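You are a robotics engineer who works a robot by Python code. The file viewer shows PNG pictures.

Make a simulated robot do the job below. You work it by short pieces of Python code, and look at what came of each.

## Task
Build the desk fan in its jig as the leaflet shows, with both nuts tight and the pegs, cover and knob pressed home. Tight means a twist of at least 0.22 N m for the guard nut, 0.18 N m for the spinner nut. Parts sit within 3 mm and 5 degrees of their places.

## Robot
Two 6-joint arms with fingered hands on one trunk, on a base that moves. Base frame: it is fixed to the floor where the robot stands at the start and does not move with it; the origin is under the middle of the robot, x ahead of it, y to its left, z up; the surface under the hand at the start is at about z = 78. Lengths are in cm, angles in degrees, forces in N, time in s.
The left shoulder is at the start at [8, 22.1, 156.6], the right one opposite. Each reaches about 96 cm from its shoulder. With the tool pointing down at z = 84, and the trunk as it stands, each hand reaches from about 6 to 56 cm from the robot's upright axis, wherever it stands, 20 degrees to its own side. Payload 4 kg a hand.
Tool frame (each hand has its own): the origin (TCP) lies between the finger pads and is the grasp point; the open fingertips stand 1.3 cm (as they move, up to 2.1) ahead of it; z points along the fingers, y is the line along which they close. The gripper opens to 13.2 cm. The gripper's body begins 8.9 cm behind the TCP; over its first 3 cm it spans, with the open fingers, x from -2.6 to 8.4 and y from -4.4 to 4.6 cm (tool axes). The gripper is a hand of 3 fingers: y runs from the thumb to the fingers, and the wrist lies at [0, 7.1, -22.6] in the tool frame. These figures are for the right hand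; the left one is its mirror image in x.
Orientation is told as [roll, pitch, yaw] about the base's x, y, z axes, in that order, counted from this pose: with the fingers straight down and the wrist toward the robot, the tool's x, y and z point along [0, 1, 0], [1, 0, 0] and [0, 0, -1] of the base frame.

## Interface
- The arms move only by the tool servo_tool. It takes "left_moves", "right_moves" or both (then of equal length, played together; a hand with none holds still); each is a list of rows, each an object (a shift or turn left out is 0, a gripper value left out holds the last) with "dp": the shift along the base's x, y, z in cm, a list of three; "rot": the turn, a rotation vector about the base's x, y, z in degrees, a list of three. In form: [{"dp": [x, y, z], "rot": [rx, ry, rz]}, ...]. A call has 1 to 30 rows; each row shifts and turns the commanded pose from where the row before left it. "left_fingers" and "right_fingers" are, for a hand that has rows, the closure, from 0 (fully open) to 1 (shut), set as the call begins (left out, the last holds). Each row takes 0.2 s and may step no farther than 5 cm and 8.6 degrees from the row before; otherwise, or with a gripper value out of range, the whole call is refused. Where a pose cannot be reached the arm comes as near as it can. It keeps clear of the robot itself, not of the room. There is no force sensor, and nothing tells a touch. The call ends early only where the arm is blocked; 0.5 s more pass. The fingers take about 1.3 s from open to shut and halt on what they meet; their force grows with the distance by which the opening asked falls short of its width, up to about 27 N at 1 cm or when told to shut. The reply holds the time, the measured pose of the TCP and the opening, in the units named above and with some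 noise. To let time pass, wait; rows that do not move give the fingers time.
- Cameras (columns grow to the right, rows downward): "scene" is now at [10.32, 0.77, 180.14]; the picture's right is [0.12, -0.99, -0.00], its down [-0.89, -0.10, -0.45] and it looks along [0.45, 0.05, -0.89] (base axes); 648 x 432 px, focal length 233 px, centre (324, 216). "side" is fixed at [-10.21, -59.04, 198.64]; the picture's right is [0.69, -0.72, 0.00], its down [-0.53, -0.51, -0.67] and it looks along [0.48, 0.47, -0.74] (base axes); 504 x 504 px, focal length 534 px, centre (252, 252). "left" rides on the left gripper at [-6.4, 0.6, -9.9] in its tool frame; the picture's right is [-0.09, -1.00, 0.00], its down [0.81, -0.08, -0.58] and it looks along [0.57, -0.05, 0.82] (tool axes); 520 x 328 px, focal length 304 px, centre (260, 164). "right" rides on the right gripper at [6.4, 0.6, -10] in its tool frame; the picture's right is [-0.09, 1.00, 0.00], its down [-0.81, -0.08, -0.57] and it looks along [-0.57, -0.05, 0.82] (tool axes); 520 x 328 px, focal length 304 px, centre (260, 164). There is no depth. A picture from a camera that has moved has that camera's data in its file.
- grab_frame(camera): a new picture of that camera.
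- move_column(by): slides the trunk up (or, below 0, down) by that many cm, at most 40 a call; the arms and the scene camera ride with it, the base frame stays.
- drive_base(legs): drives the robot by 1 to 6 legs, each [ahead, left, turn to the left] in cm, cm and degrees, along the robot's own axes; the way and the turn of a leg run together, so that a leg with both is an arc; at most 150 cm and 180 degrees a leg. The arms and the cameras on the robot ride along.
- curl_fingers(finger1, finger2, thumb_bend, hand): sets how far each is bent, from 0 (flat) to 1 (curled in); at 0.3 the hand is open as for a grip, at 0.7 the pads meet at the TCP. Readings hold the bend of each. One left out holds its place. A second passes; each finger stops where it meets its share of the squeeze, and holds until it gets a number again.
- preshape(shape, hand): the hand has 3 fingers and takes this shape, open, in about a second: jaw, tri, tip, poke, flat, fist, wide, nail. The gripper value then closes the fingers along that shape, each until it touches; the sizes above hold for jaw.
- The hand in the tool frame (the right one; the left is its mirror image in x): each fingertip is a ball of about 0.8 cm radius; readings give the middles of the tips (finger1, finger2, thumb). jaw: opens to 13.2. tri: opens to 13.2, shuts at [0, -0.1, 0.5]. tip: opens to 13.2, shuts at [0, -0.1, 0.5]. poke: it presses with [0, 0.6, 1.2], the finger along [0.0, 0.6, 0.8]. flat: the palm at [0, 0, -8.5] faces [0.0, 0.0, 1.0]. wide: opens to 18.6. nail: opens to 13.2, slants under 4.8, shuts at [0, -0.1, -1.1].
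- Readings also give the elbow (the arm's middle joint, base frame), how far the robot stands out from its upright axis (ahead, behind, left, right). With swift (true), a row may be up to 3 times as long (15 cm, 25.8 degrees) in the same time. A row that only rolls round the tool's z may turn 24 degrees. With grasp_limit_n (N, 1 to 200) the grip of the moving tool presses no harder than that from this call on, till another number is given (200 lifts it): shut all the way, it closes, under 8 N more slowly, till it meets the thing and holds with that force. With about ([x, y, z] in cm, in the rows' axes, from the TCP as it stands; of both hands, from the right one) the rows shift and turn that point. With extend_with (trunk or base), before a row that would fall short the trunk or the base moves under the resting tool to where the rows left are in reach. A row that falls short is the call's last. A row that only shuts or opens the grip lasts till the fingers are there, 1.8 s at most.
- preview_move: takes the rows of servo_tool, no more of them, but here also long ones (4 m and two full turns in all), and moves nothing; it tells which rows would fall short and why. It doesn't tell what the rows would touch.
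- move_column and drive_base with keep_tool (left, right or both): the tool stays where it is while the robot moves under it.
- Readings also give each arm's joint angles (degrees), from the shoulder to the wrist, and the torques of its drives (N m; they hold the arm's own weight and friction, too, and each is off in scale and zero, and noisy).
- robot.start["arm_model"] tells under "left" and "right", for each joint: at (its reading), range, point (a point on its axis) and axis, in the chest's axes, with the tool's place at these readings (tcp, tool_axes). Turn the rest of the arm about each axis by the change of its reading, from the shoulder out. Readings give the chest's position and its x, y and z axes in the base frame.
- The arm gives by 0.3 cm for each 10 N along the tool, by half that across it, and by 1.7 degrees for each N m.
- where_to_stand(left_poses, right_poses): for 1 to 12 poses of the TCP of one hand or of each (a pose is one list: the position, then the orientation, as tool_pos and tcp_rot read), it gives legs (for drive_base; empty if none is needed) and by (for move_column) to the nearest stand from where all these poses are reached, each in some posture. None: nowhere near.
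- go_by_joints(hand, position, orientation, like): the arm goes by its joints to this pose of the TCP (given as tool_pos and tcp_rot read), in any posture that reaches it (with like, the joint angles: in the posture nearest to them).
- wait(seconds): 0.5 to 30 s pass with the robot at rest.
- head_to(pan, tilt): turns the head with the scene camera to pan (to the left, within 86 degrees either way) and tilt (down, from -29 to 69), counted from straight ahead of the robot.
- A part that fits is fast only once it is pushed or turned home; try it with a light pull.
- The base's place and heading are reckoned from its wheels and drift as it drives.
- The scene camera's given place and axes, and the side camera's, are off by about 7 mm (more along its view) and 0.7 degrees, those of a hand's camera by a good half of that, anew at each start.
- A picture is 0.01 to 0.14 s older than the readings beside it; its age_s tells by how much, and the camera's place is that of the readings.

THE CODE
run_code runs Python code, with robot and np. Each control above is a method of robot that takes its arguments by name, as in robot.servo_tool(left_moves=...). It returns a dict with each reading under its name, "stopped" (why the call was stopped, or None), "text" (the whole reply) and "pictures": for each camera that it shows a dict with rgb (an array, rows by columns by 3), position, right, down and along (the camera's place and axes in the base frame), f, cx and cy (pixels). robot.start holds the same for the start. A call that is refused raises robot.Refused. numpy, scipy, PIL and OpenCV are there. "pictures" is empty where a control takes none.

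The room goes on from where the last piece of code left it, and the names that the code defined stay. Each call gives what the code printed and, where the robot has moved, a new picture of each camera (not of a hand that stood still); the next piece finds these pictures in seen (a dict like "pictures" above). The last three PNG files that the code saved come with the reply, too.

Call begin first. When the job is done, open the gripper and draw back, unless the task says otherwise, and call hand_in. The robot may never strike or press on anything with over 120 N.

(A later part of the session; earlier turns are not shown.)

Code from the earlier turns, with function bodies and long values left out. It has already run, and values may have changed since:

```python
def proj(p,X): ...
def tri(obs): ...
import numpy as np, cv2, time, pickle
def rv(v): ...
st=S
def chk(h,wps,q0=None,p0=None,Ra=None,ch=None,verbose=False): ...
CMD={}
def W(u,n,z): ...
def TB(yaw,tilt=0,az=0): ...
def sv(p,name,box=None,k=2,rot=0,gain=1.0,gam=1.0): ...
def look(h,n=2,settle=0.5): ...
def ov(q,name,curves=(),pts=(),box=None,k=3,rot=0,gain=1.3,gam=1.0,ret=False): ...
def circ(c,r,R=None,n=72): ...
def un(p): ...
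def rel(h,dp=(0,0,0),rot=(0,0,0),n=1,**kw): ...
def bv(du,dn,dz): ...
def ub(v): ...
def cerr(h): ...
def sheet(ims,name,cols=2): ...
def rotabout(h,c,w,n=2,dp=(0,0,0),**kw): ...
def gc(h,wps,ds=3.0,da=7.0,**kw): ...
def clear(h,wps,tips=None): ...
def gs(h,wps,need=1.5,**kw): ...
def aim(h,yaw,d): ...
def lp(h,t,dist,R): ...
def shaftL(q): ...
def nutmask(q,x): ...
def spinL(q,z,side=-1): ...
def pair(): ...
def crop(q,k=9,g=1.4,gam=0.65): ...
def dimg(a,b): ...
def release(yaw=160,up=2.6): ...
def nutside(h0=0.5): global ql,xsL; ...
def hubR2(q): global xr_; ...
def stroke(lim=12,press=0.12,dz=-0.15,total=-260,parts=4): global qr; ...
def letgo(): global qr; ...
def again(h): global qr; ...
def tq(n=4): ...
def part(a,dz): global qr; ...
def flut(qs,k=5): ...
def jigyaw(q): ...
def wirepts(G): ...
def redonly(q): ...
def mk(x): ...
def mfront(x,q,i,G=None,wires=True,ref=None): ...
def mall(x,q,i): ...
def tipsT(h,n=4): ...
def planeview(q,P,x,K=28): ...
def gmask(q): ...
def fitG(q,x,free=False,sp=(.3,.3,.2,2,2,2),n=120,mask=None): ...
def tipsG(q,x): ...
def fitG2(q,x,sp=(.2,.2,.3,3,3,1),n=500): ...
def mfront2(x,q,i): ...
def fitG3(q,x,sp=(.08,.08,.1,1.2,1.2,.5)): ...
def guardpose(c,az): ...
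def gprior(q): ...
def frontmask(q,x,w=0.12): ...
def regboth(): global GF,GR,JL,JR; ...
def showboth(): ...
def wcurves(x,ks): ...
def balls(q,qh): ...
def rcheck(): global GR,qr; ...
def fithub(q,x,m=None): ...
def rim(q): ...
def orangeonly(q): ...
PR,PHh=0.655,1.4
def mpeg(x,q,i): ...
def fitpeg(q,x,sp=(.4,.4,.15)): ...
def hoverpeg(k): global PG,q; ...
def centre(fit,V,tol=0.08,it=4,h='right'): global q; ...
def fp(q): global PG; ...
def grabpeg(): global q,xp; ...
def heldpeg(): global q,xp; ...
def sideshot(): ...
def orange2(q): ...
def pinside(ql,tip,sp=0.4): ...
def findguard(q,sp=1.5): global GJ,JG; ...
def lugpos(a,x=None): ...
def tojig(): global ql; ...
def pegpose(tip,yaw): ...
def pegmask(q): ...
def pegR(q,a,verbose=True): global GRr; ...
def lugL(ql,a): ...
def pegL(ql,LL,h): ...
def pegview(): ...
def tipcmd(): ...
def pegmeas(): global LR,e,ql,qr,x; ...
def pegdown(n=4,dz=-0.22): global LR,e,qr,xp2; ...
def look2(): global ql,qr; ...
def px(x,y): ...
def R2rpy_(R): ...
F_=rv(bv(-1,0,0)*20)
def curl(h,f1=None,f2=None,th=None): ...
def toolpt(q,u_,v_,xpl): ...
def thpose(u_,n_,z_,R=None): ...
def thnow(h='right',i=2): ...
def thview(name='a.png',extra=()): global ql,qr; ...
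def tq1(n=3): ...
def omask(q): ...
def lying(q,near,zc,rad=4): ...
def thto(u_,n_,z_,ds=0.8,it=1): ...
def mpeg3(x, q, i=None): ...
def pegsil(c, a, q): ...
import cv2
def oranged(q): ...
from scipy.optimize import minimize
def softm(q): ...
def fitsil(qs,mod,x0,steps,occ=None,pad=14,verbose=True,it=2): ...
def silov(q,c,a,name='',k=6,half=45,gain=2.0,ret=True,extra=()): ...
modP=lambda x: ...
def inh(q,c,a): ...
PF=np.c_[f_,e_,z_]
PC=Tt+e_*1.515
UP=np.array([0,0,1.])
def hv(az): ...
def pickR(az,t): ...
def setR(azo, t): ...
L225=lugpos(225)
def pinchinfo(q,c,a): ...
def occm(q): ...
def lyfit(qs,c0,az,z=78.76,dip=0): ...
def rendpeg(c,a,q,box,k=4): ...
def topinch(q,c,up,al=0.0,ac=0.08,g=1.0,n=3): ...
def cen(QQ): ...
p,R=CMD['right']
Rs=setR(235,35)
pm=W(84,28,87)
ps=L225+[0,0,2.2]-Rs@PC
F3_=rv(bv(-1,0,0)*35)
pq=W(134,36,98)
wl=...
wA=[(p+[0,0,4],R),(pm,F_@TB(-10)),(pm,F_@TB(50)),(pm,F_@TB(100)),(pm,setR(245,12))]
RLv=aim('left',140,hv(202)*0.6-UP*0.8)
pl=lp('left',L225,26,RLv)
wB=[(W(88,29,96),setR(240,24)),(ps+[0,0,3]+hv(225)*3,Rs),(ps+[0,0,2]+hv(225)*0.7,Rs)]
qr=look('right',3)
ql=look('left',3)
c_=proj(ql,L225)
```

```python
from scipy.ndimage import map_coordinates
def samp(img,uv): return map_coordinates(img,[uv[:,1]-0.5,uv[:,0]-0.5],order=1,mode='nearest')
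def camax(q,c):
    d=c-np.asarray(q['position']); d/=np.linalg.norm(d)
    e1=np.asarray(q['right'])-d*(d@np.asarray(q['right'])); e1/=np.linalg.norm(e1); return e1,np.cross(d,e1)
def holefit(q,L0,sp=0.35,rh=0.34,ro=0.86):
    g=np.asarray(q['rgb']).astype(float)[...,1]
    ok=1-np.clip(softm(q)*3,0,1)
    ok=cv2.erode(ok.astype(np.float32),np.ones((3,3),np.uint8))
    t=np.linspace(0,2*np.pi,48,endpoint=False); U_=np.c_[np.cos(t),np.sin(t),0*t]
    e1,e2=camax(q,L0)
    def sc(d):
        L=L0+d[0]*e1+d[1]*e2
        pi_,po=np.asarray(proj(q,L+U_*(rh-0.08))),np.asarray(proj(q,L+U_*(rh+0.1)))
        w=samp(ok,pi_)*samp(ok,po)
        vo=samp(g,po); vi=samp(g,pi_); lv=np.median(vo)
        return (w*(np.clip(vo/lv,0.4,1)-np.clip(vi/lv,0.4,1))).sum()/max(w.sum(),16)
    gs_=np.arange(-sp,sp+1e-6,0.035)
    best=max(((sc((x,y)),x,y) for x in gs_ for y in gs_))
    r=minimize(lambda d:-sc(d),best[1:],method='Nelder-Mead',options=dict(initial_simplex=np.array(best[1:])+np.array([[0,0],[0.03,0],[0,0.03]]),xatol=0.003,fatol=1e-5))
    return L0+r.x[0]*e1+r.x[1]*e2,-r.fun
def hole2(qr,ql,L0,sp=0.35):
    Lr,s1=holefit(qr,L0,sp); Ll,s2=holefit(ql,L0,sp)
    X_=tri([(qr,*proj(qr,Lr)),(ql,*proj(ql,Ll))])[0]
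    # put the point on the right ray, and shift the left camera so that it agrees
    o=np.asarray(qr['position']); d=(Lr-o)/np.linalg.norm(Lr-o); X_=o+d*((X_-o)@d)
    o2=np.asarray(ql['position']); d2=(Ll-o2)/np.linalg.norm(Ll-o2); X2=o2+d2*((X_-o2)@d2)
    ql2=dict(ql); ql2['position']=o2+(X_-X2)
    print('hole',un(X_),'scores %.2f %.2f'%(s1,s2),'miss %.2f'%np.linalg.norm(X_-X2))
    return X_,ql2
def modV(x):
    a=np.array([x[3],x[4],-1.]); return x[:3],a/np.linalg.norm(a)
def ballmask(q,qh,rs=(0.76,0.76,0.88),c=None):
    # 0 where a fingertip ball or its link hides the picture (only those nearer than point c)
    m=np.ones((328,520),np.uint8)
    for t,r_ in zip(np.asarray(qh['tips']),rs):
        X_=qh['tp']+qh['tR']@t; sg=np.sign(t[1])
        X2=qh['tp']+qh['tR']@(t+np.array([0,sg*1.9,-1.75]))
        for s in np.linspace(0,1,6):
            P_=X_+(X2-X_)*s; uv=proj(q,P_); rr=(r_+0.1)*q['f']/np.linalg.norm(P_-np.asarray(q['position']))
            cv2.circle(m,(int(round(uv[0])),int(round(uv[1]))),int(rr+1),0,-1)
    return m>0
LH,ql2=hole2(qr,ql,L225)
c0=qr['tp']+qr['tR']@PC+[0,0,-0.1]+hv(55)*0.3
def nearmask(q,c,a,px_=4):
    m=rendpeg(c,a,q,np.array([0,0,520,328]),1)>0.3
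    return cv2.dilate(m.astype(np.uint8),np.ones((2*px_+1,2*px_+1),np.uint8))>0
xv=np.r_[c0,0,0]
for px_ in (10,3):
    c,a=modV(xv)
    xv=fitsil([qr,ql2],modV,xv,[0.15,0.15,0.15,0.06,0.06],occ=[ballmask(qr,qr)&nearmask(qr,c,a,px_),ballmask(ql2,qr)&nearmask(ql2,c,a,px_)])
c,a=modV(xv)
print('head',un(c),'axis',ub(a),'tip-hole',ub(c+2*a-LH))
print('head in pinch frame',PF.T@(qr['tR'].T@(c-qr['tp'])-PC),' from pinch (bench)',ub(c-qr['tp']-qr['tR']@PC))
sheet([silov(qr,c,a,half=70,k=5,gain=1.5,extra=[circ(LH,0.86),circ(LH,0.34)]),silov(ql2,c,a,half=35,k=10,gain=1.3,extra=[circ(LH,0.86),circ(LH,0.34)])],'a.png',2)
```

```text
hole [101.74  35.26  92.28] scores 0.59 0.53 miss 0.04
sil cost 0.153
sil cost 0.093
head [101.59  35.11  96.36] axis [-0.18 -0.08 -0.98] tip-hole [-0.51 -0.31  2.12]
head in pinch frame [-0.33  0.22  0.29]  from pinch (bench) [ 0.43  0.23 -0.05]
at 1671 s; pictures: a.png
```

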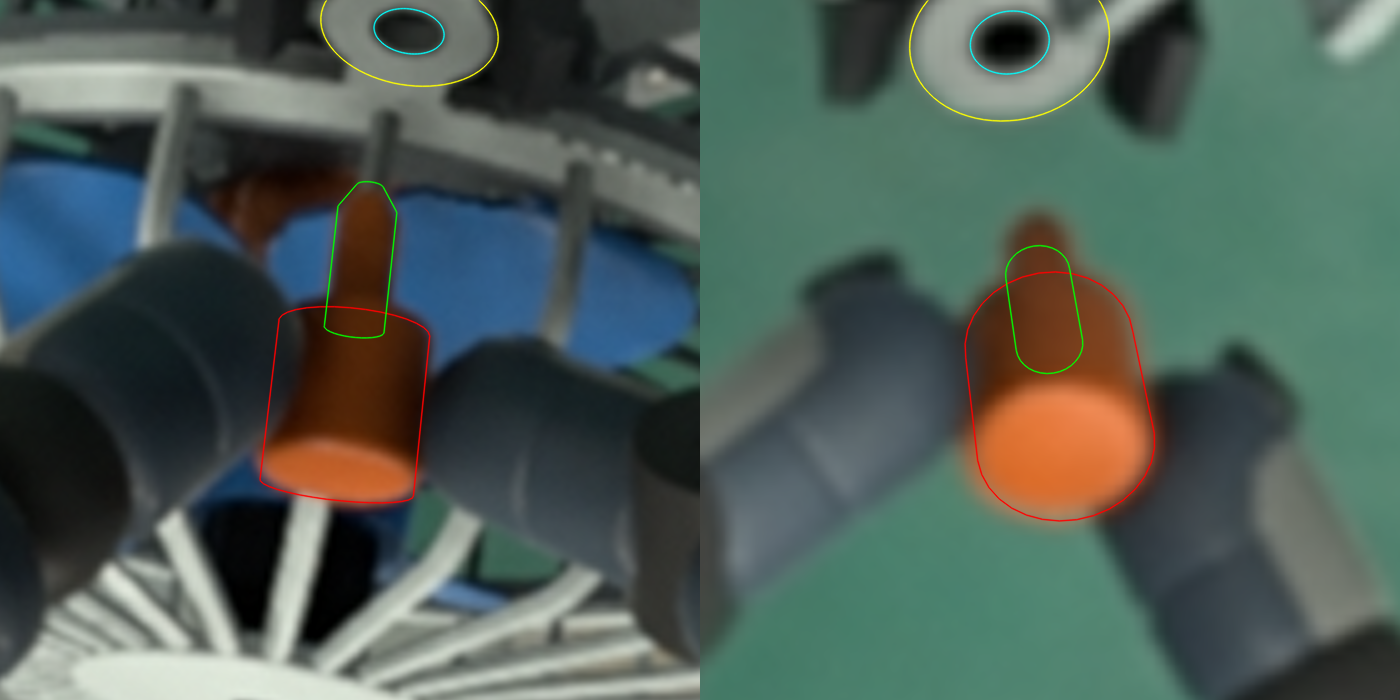

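```python
def fit2(qr,ql2,x0,pxs=(5,3)):
    xv=np.array(x0,float)
    for px_ in pxs:
        c,a=modV(xv)
        xv=fitsil([qr,ql2],modV,xv,[0.1,0.1,0.1,0.06,0.06],occ=[ballmask(qr,qr)&nearmask(qr,c,a,px_),ballmask(ql2,qr)&nearmask(ql2,c,a,14)],it=3,verbose=False)
    return xv
xv=fit2(qr,ql2,np.r_[xv[:3],0,0])
c,a=modV(xv)
print('head',un(c),'axis',ub(a),'tip-hole',ub(c+2*a-LH))
print('head in pinch frame',PF.T@(qr['tR'].T@(c-qr['tp'])-PC),' from pinch (bench)',ub(c-qr['tp']-qr['tR']@PC))
def both(c,a,name='a.png'):
    sheet([silov(qr,c,a,half=70,k=5,gain=1.5,extra=[circ(LH,0.86),circ(LH,0.34)]),silov(ql2,c,a,half=35,k=10,gain=1.3,extra=[circ(LH,0.86),circ(LH,0.34)])],name,2)
both(c,a)
sv((softm(ql2)*255)[...,None].repeat(3,2),'b.png',box=(225,165,295,235),k=8)
```

```text
head [101.6   35.1   96.36] axis [-0.2  -0.08 -0.98] tip-hole [-0.53 -0.31  2.13]
head in pinch frame [-0.33  0.23  0.3 ]  from pinch (bench) [ 0.45  0.23 -0.05]
at 1671 s; pictures: a.png, b.png
```

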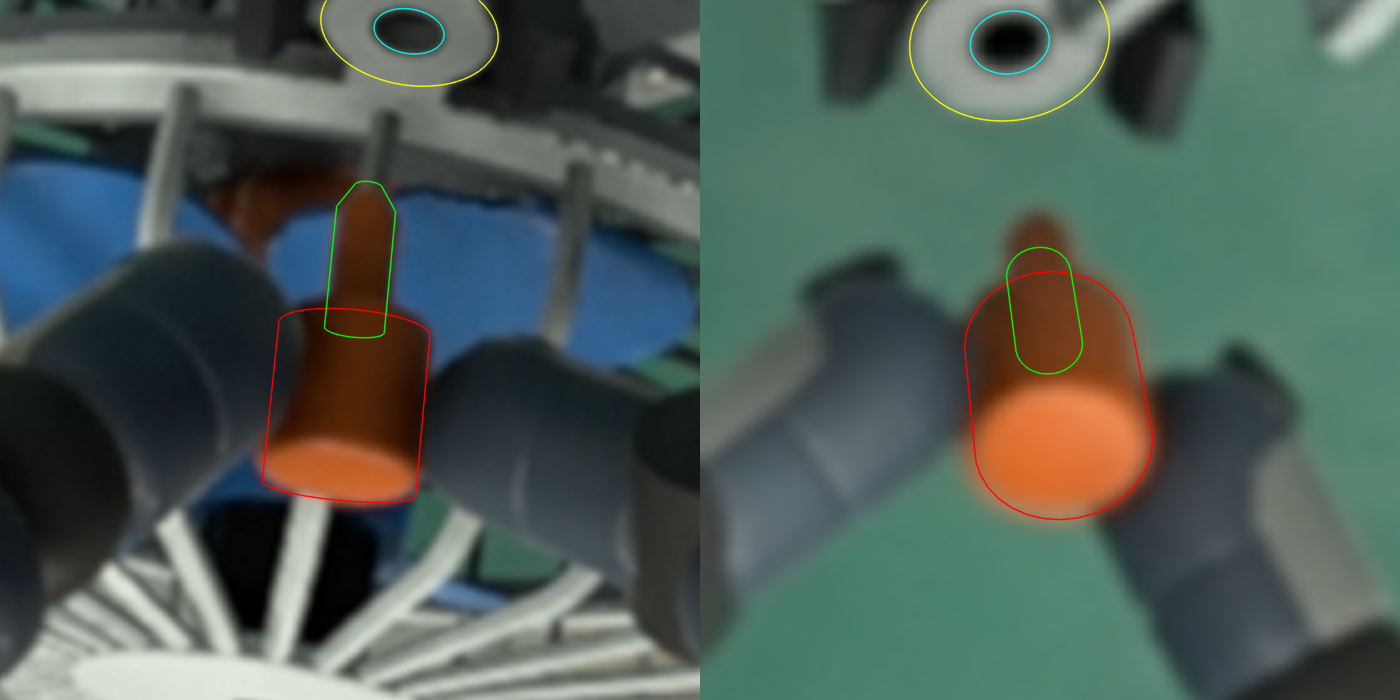

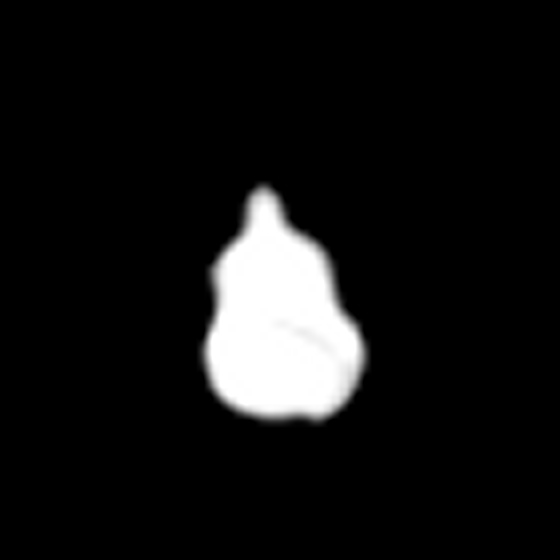

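```python
PINR=0.28
def peg3d(c,a):
    b=np.cross(a,[1,0.13,0.07]); b/=np.linalg.norm(b); d=np.cross(a,b)
    t=np.linspace(0,2*np.pi,40,endpoint=False)[:,None]; ring=np.cos(t)*b+np.sin(t)*d
    head=np.r_[c-0.7*a+(PR-0.05)*ring,c-0.65*a+PR*ring,c+0.7*a+PR*ring]
    pin=np.r_[c+0.7*a+PINR*ring,c+1.68*a+PINR*ring,c+1.88*a+0.2*ring,c+2.0*a+0.08*ring]
    return head,pin
def pegsil(c,a,q): return peg3d(c,a)
def outline(c,a,q,step=1.5):
    out=[]; parts=peg3d(c,a); UV=[np.asarray(proj(q,P_)) for P_ in parts]
    hulls=[cv2.convexHull(uv.astype(np.float32),returnPoints=False)[:,0] for uv in UV]
    for k in (0,1):
        uv=UV[k]; idx=hulls[k]; cen_=uv.mean(0); other=UV[1-k][hulls[1-k]].astype(np.float32)
        acc=0
        for i,j in zip(idx,np.roll(idx,-1)):
            d=uv[j]-uv[i]; L=np.linalg.norm(d)
            if L<1e-6: continue
            n=np.array([d[1],-d[0]])/L
            if n@(uv[i]-cen_)<0: n=-n
            s=acc
            while s<L:
                p_=uv[i]+d*s/L
                if cv2.pointPolygonTest(other,(float(p_[0]),float(p_[1])),True)<-1.5: out.append((k,i,j,s/L,n))
                s+=step
            acc=s-L
    return out
def chroma(q):
    a=np.asarray(q['rgb']).astype(float); return a[...,0]-0.6*a[...,1]-0.4*a[...,2]
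def efit(qs,mod,x0,steps,occ,wins=(5,3,2,1.5,1.5),prior=None,verbose=True):
    x=np.array(x0,float); steps=np.array(steps,float); C=[cv2.GaussianBlur(chroma(q),(0,0),0.5) for q in qs]
    for win in wins:
        obs=[]
        for q,Cq,oc in zip(qs,C,occ):
            c,a=mod(x); ol=outline(c,a,q); parts=peg3d(c,a); UV=[np.asarray(proj(q,P_)) for P_ in parts]; o=[]
            for k,i,j,s,n in ol:
                p_=UV[k][i]*(1-s)+UV[k][j]*s
                if not(2<p_[0]<517 and 2<p_[1]<325) or (oc is not None and not oc[int(p_[1]),int(p_[0])]): continue
                t=np.arange(-win-1,win+1.01,0.25); pr=samp(Cq,p_+t[:,None]*n)
                g=(pr[:-4]-pr[4:]); tt=t[2:-2]; m=np.argmax(g)
                if m==0 or m==len(g)-1 or g[m]<4: continue
                dd=0.125*(g[m-1]-g[m+1])/(g[m-1]-2*g[m]+g[m+1]-1e-9)
                o.append((k,i,j,s,n,p_+(tt[m]+dd)*n,min(g[m]/10,1)*(1.5 if k==1 else 1)))
            obs.append(o)
        def res(x):
            c,a=mod(x); parts=peg3d(c,a); r_=[];w_=[]
            for q,o in zip(qs,obs):
                UV=[np.asarray(proj(q,P_)) for P_ in parts]
                for k,i,j,s,n,tg,w in o: r_.append((UV[k][i]*(1-s)+UV[k][j]*s-tg)@n); w_.append(w)
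            return np.array(r_),np.array(w_)
        for it in range(3):
            r0,w=res(x); J=np.array([(res(x+np.eye(len(x))[k]*steps[k]*0.1)[0]-r0)/0.1 for k in range(len(x))]).T
            w=w/(1+(r0/max(0.5,win/4))**2)
            A=J.T@(J*w[:,None])+np.eye(len(x))*0.3; b=J.T@(w*r0)
            if prior is not None: A=A+np.diag(prior); b=b+np.array(prior)*(x-np.array(x0))/steps
            x=x-np.linalg.solve(A,b)*steps
    r0,w=res(x)
    if verbose: print('efit n',[len(o) for o in obs],'mad %.2f px'%np.median(abs(r0)))
    return x
def meas2(x0,L0=None,sp=0.25,pic=True):
    global qr,ql,ql2,LH
    LH,ql2=hole2(qr,ql,LH if L0 is None else L0,sp)
    xv=efit([qr,ql2],modV,x0,[0.1,0.1,0.1,0.06,0.06],[ballmask(qr,qr),ballmask(ql2,qr)])
    c,a=modV(xv)
    print('head',un(c),'axis',ub(a),'lean %.1f'%np.degrees(np.arccos(-a[2])),'tip-hole',ub(c+2*a-LH),'in hand',np.round(qr['tR'].T@(c-qr['tp']),2),np.round(qr['tR'].T@a,3))
    if pic: both(c,a)
    return xv
xv=meas2(np.r_[xv[:3],0,0])
```

```text
hole [101.74  35.26  92.28] scores 0.59 0.53 miss 0.04
efit n [67, 26] mad 0.23 px
head [101.57  35.09  96.34] axis [-0.06  0.01 -1.  ] lean 3.5 tip-hole [-0.3  -0.16  2.06] in hand [-0.97  0.07  0.76] [0.58 0.18 0.8 ]
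at 1671 s; pictures: a.png
```

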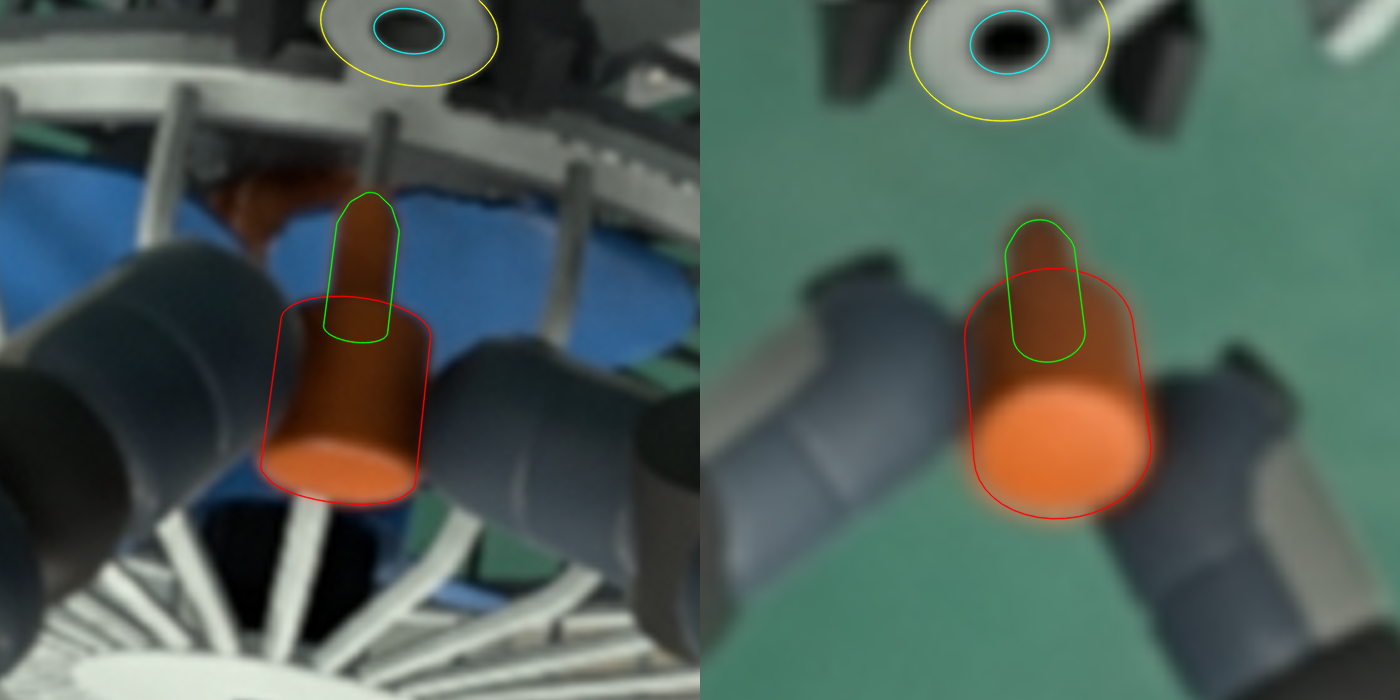

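```python
TIPL=2.05
def peg3d(c,a):
    b=np.cross(a,[1,0.13,0.07]); b/=np.linalg.norm(b); d=np.cross(a,b)
    t=np.linspace(0,2*np.pi,40,endpoint=False)[:,None]; ring=np.cos(t)*b+np.sin(t)*d
    head=np.r_[c-0.7*a+(PR-0.05)*ring,c-0.65*a+PR*ring,c+0.7*a+PR*ring]
    pin=np.r_[c+0.7*a+PINR*ring,c+(TIPL-0.32)*a+PINR*ring,c+(TIPL-0.12)*a+0.2*ring,c+TIPL*a+0.08*ring]
    return head,pin
def meas2(x0=None,L0=None,sp=0.25,pic=True,fresh=True):
    global qr,ql,ql2,LH,xv,IH,E
    if fresh: qr=look('right',3); ql=look('left',3)
    if x0 is None:
        c=qr['tp']+qr['tR']@IH[0]; a=qr['tR']@IH[1]; x0=np.r_[c,a[:2]/-a[2]]
    LH,ql2=hole2(qr,ql,LH if L0 is None else L0,sp)
    xv=efit([qr,ql2],modV,x0,[0.1,0.1,0.1,0.06,0.06],[ballmask(qr,qr),ballmask(ql2,qr)],wins=(4,2.5,2,1.5))
    c,a=modV(xv); E=c+TIPL*a-LH
    ih=(qr['tR'].T@(c-qr['tp']),qr['tR'].T@a)
    print(' axis',ub(a),'lean %.1f'%np.degrees(np.arccos(-a[2])),'tip-hole',ub(E),'in hand',np.round(ih[0],2),np.round(ih[1],3),'cerr',cerr('right')[:3])
    if pic: both(c,a)
    return ih
IH=meas2(xv,fresh=False,pic=False)
def straighten(h,dp,g=1.0,n=4):
    c,a=modV(xv); w=np.degrees(np.cross(a,-UP))*g
    p,R=CMD[h]
    rotabout(h,p+R@(IH[0]+TIPL*IH[1]),w,n=n,dp=dp)
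straighten('right',-E+[0,0,0.7],0.85,n=6)
ih=meas2()
```

```text
hole [101.75  35.26  92.27] scores 0.59 0.53 miss 0.03
efit n [69, 27] mad 0.17 px
 axis [-0.05  0.02 -1.  ] lean 3.0 tip-hole [-0.28 -0.14  2.02] in hand [-0.97  0.07  0.75] [0.57 0.18 0.81] cerr [-0.13  0.04 -0.09]
hole [101.81  35.32  92.36] scores 0.53 0.55 miss 0.06
efit n [57, 25] mad 0.25 px
 axis [ 0.01  0.02 -1.  ] lean 1.4 tip-hole [ 0.11 -0.05  0.6 ] in hand [-0.96  0.07  0.73] [0.54 0.18 0.82] cerr [-0.04 -0.11 -0.12]
at 1674 s; pictures: scene, right, side, a.png
```

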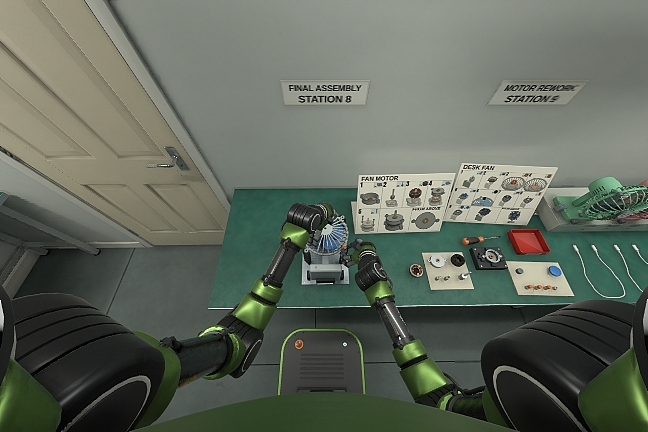

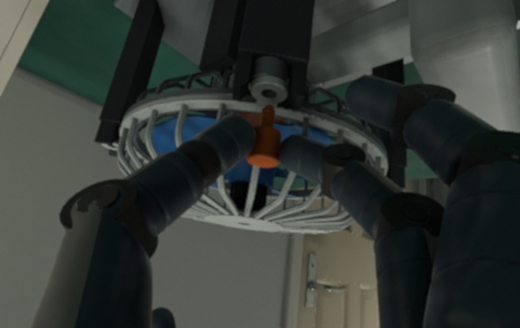

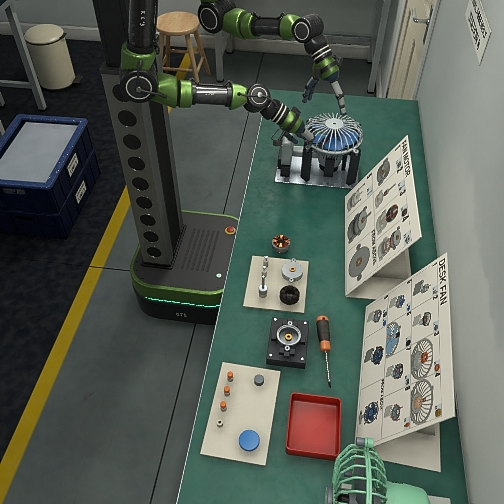

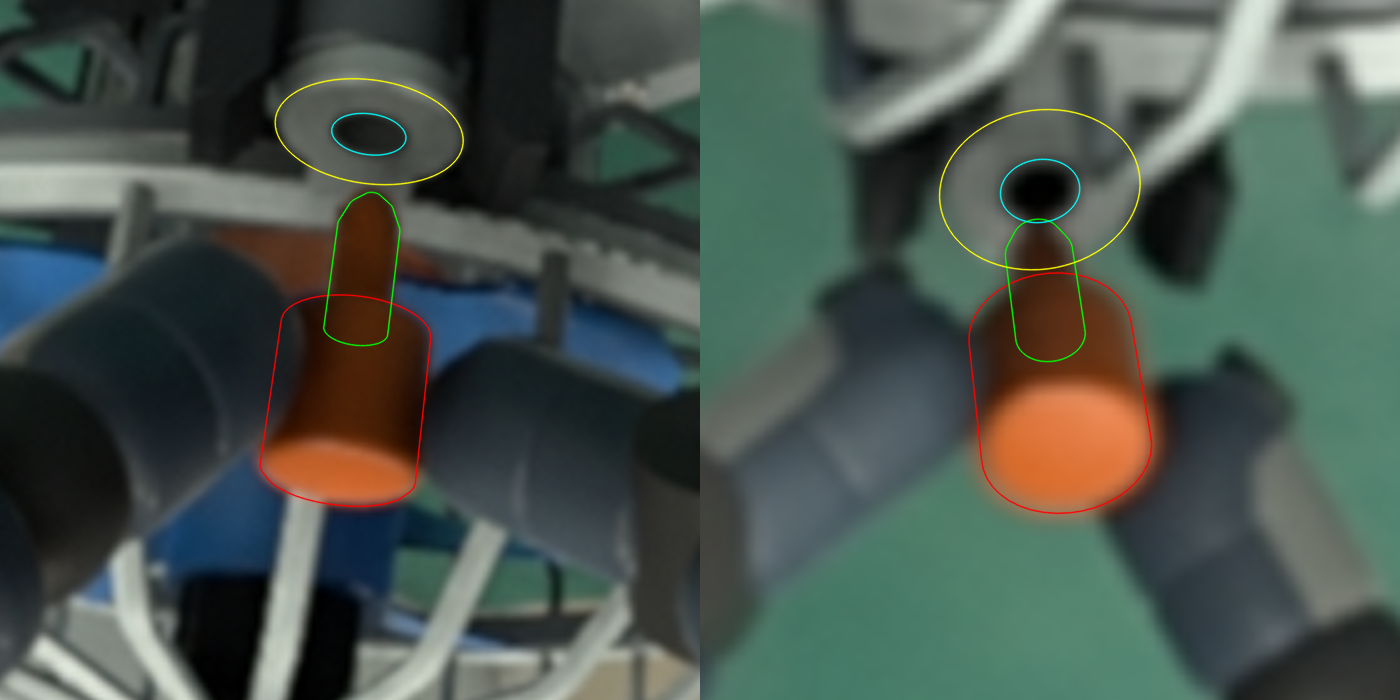

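```python
IH=((IH[0]+ih[0])/2,(IH[1]+ih[1])/np.linalg.norm(IH[1]+ih[1]))
def tipE(): return qr['tp']+qr['tR']@(IH[0]+TIPL*IH[1])-LH
print(ub(tipE()))
e=tipE()
rel('right',dp=np.r_[-0.8*e[:2],-0.35],n=3)
ih=meas2(); print('IH tip',ub(tipE()))
```

```text
[ 0.1  -0.06  0.6 ]
hole [101.81  35.26  92.35] scores 0.59 0.56 miss 0.01
efit n [59, 25] mad 0.40 px
 axis [ 0.01  0.01 -1.  ] lean 0.4 tip-hole [-0.02 -0.05  0.23] in hand [-0.96  0.07  0.74] [0.55 0.18 0.81] cerr [ 0.03 -0.05 -0.07]
IH tip [-0.02 -0.04  0.24]
at 1676 s; pictures: scene, right, side, a.png
```

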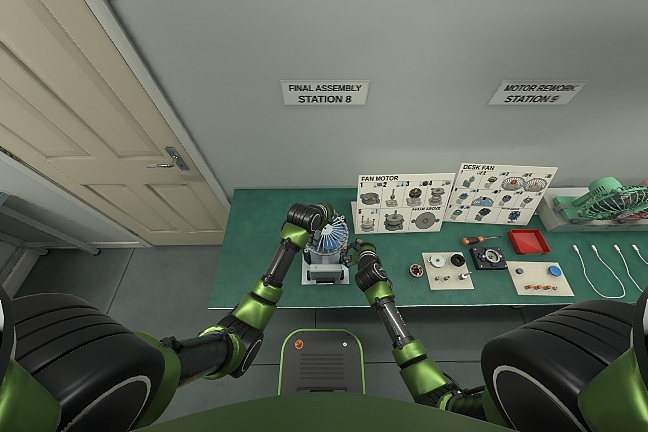

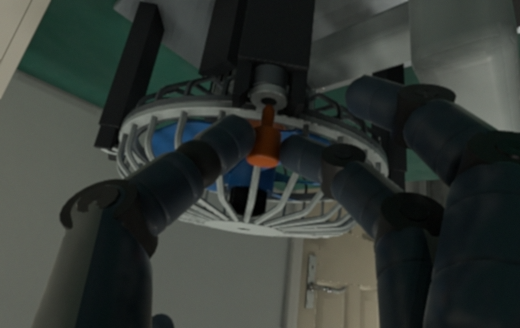

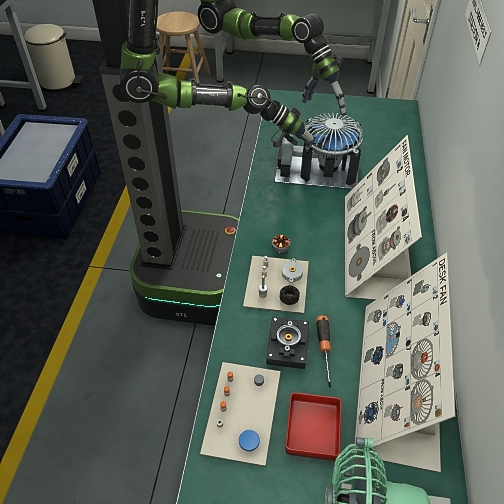

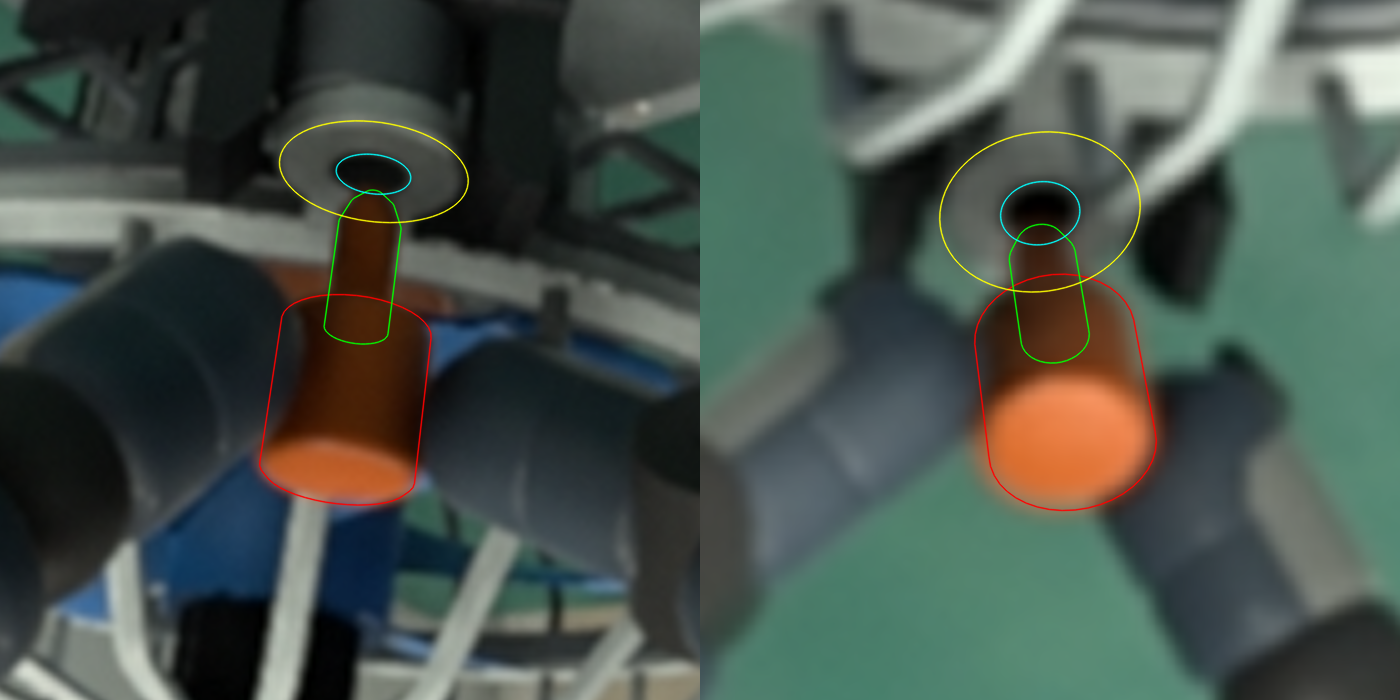

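```python
def topc(q,c,a,r=0.95):
    uv=proj(q,c-0.7*a); rr=r*q['f']/np.linalg.norm(c-np.asarray(q['position']))
    C=np.asarray(q['rgb']).astype(float)[...,0]; yy,xx=np.mgrid[:328,:520]
    m=((xx+0.5-uv[0])**2+(yy+0.5-uv[1])**2<rr**2)&(softm(q)>0.5)
    lv=np.percentile(C[m],92); w=np.clip((C-0.7*lv)/(0.2*lv),0,1)*m
    return np.array([(w*(xx+0.5)).sum(),(w*(yy+0.5)).sum()])/w.sum()
def heldnow(q): return q['tp']+q['tR']@IH[0],q['tR']@IH[1]
REF0=topc(qr,*heldnow(qr)); REFL=topc(ql2,*heldnow(qr)); DEP=tipE()[2]
def down2(n,dz=-0.2,lim=1.5):
    global qr,ql,DEP
    ims=[]
    for i in range(n):
        rel('right',dp=[0,0,dz],n=3); DEP+=dz
        qr=look('right',2); ql=look('left',1); ql['position']=ql2['position']
        d=topc(qr,*heldnow(qr))-REF0
        print('cmd depth %.2f'%DEP,'tip',ub(tipE()),'in-hand shift px',np.round(d,2),'left px',np.round(topc(ql,*heldnow(qr))-REFL,2),st['right_fingertips'][1:])
        ims.append(ov(qr,'',box=(225,75,305,175),k=5,gain=2.0,ret=True,rot=2))
        if np.linalg.norm(d)>lim: break
    sheet(ims,'a.png',max(2,len(ims)))
down2(4)
```

```text
cmd depth 0.04 tip [-0.17 -0.08  0.1 ] in-hand shift px [-0.24 -0.09] left px [ 0.64 -0.51] [[-1.23, 1.34, 0.58], [0.0, -1.07, 0.43]]
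cmd depth -0.16 tip [-0.16 -0.09 -0.24] in-hand shift px [-0.32  0.59] left px [-0.38 -3.55] [[-1.23, 1.34, 0.58], [0.0, -1.07, 0.43]]
cmd depth -0.36 tip [-0.12 -0.02 -0.33] in-hand shift px [-1.76  3.5 ] left px [ 0.31 -4.05] [[-1.2, 1.18, 0.65], [0.0, -1.07, 0.43]]
at 1682 s; pictures: scene, right, side, a.png
```

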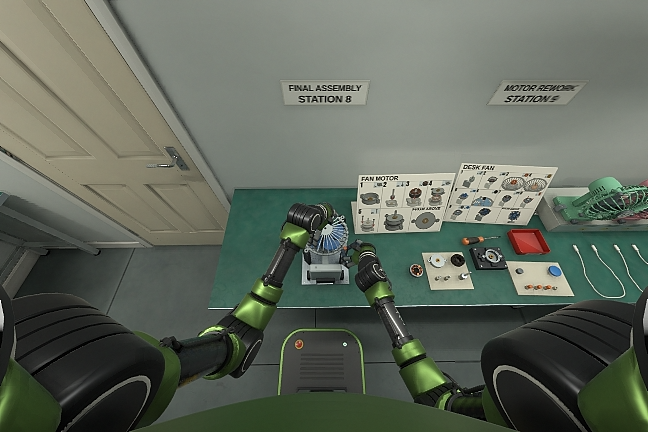

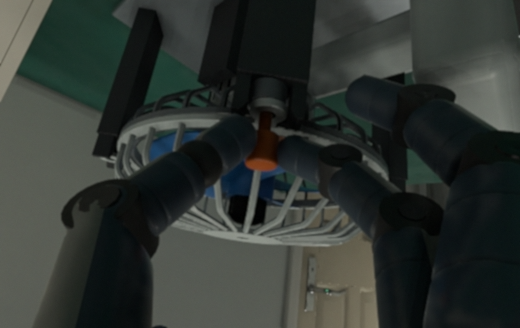

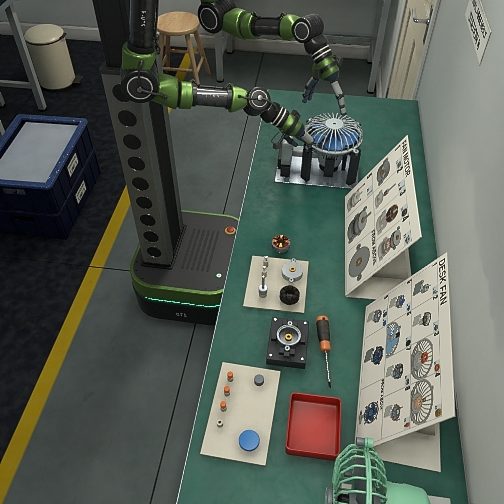

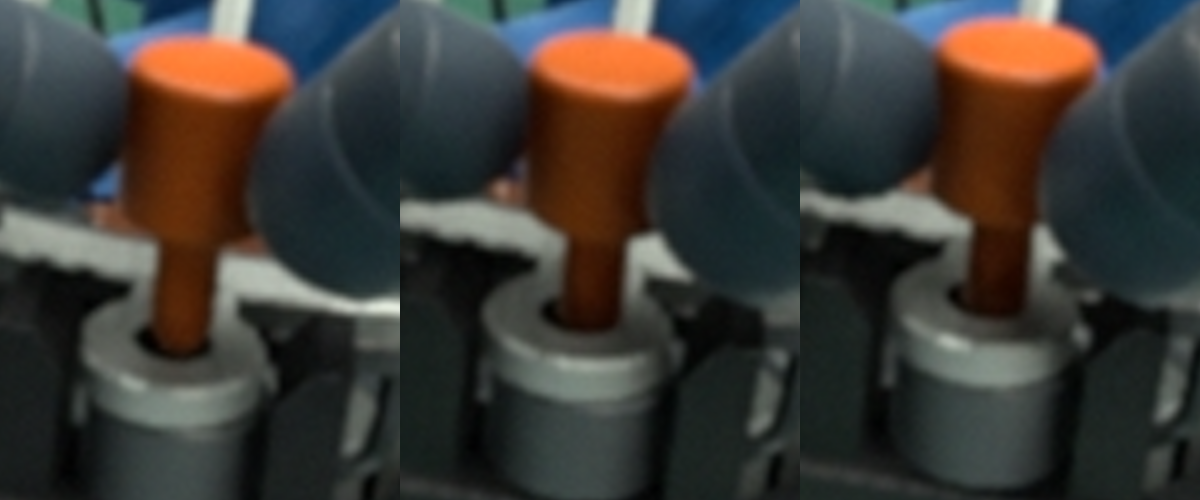

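```python
LH0=LH.copy(); QL2=ql2
def ringfit(q,L0,sp=0.3):
    # outer edge of the lug's top + hole edge, for use with the pin in the hole
    return holefit(q,L0,sp)
qr=look('right',3); ql=look('left',3)
ih=meas2(fresh=False,sp=0.2)
print(ub(LH-LH0))
```

```text
hole [101.89  35.33  92.36] scores 0.19 0.29 miss 0.08
efit n [45, 21] mad 0.20 px
 axis [-0.04  0.01 -1.  ] lean 2.3 tip-hole [-0.21  0.05 -0.22] in hand [-1.13 -0.04  0.73] [0.58 0.16 0.8 ] cerr [-0.1  -0.11 -0.06]
[0.07 0.07 0.02]
at 1683 s; pictures: scene, side, a.png
```

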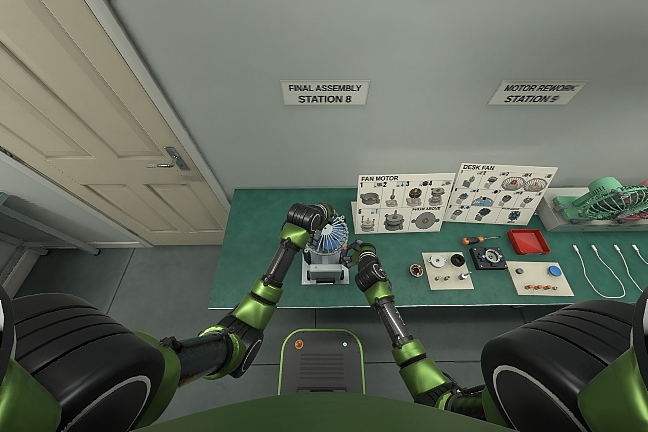

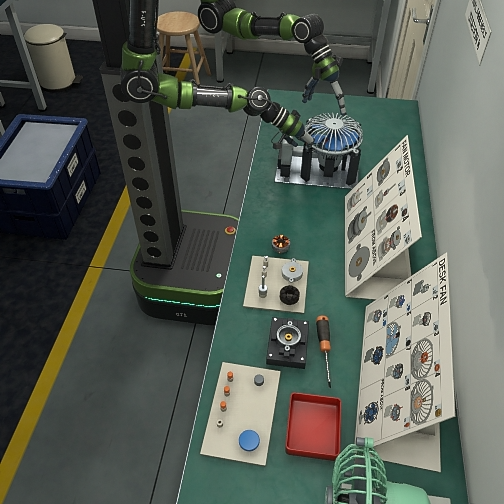

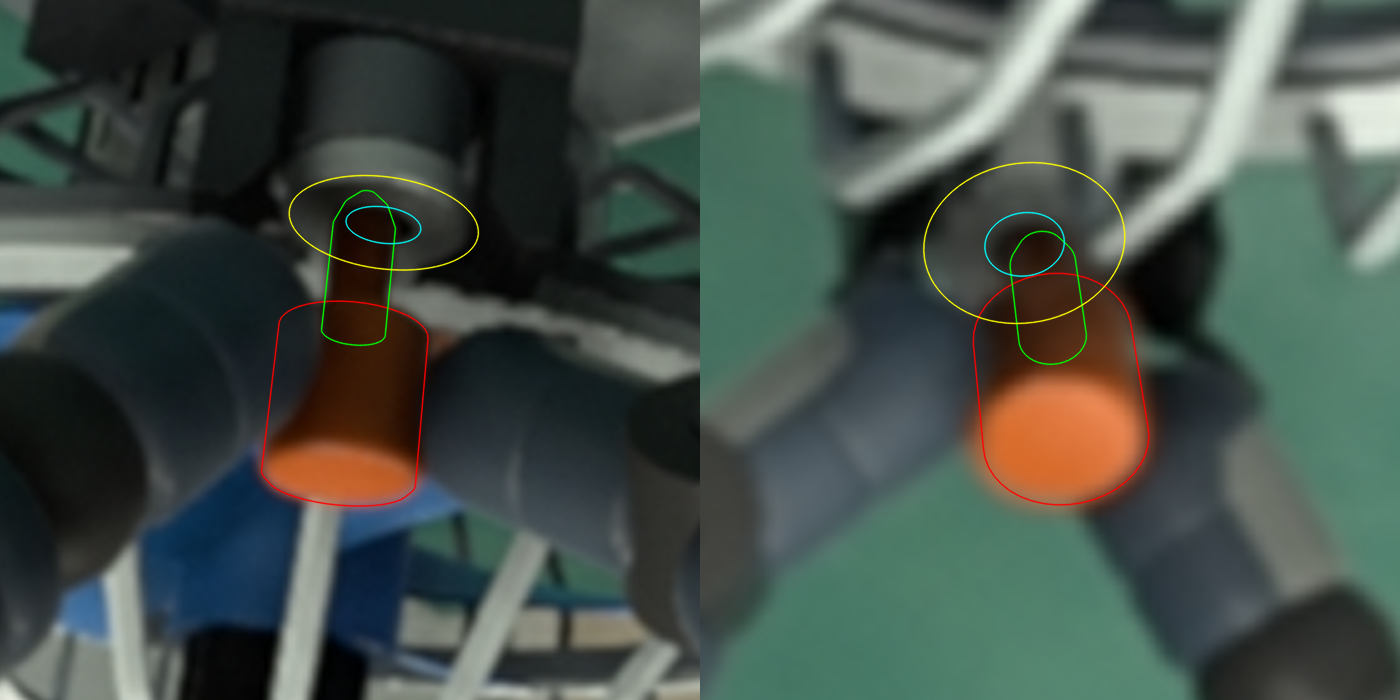

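```python
IH=ih; LH=LH0.copy(); ql2=QL2
def closeup(name='a.png'):
    c,a=heldnow(qr); cl=proj(ql,LH)
    sheet([ov(qr,'',box=(232,85,302,175),k=8,gain=2.6,gam=0.9,ret=True,rot=2),ov(ql,'',box=(int(cl[0])-22,int(cl[1])-20,int(cl[0])+23,int(cl[1])+38),k=12,gain=1.8,ret=True,rot=2)],name,2)
REF0=topc(qr,*heldnow(qr))
rel('right',dp=hv(325)*0.13+[0,0,0.03],n=3)
qr=look('right',3); ql=look('left',3); ql['position']=ql2['position']
print('tip',ub(tipE()),'in-hand',topc(qr,*heldnow(qr))-REF0,'left',topc(ql,*heldnow(qr))-REFL,st['right_fingertips'][1:])
closeup()
```

```text
tip [ 0.    0.04 -0.21] in-hand [ 0.7  -0.56] left [-1.42 -4.08] [[-1.2, 1.18, 0.65], [0.0, -1.07, 0.43]]
at 1684 s; pictures: scene, side, a.png
```

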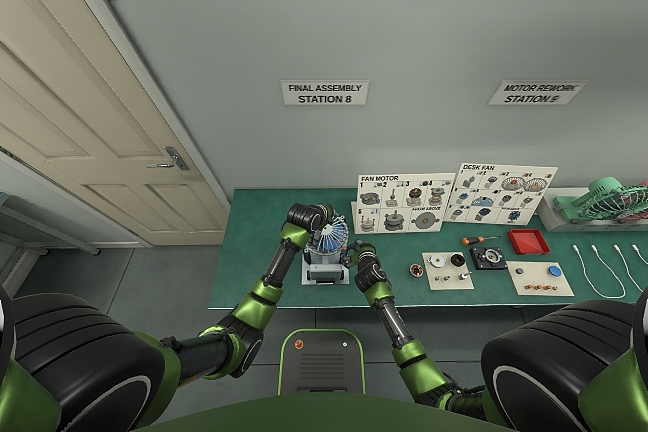

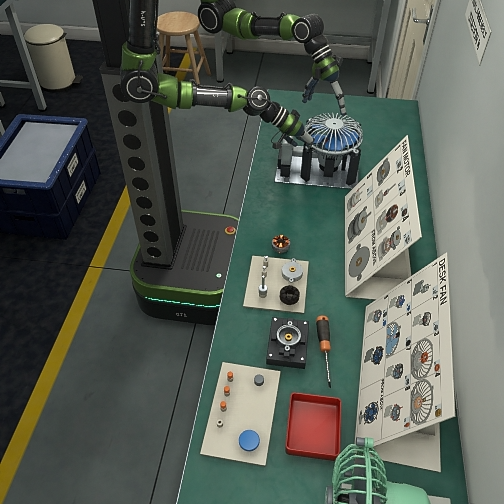

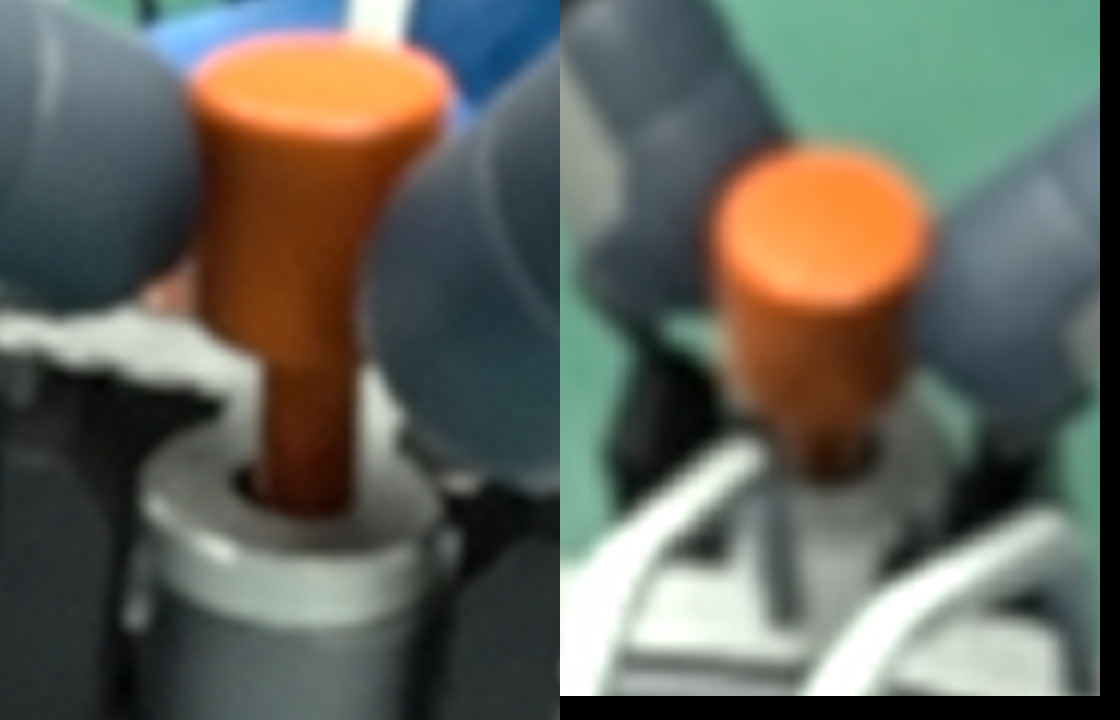

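```python
rel('right',dp=hv(325)*0.08+[0,0,0.0],n=2)
qr=look('right',3); ql=look('left',3); ql['position']=ql2['position']
print('tip',ub(tipE()),'in-hand',topc(qr,*heldnow(qr))-REF0,'left',topc(ql,*heldnow(qr))-REFL,st['right_fingertips'][1:])
closeup('b.png')
REF0=topc(qr,*heldnow(qr)); DEP=-0.22
down2(3,dz=-0.12,lim=1.0)
closeup('c.png')
```

```text
tip [ 0.    0.04 -0.21] in-hand [ 0.55 -0.5 ] left [-1.42 -4.08] [[-1.2, 1.18, 0.65], [0.0, -1.07, 0.43]]
cmd depth -0.34 tip [ 0.04 -0.18 -0.45] in-hand shift px [0.86 3.17] left px [-3.7  -3.24] [[-1.2, 1.18, 0.65], [0.0, -1.07, 0.43]]
at 1688 s; pictures: scene, side, b.png, a.png, c.png
```

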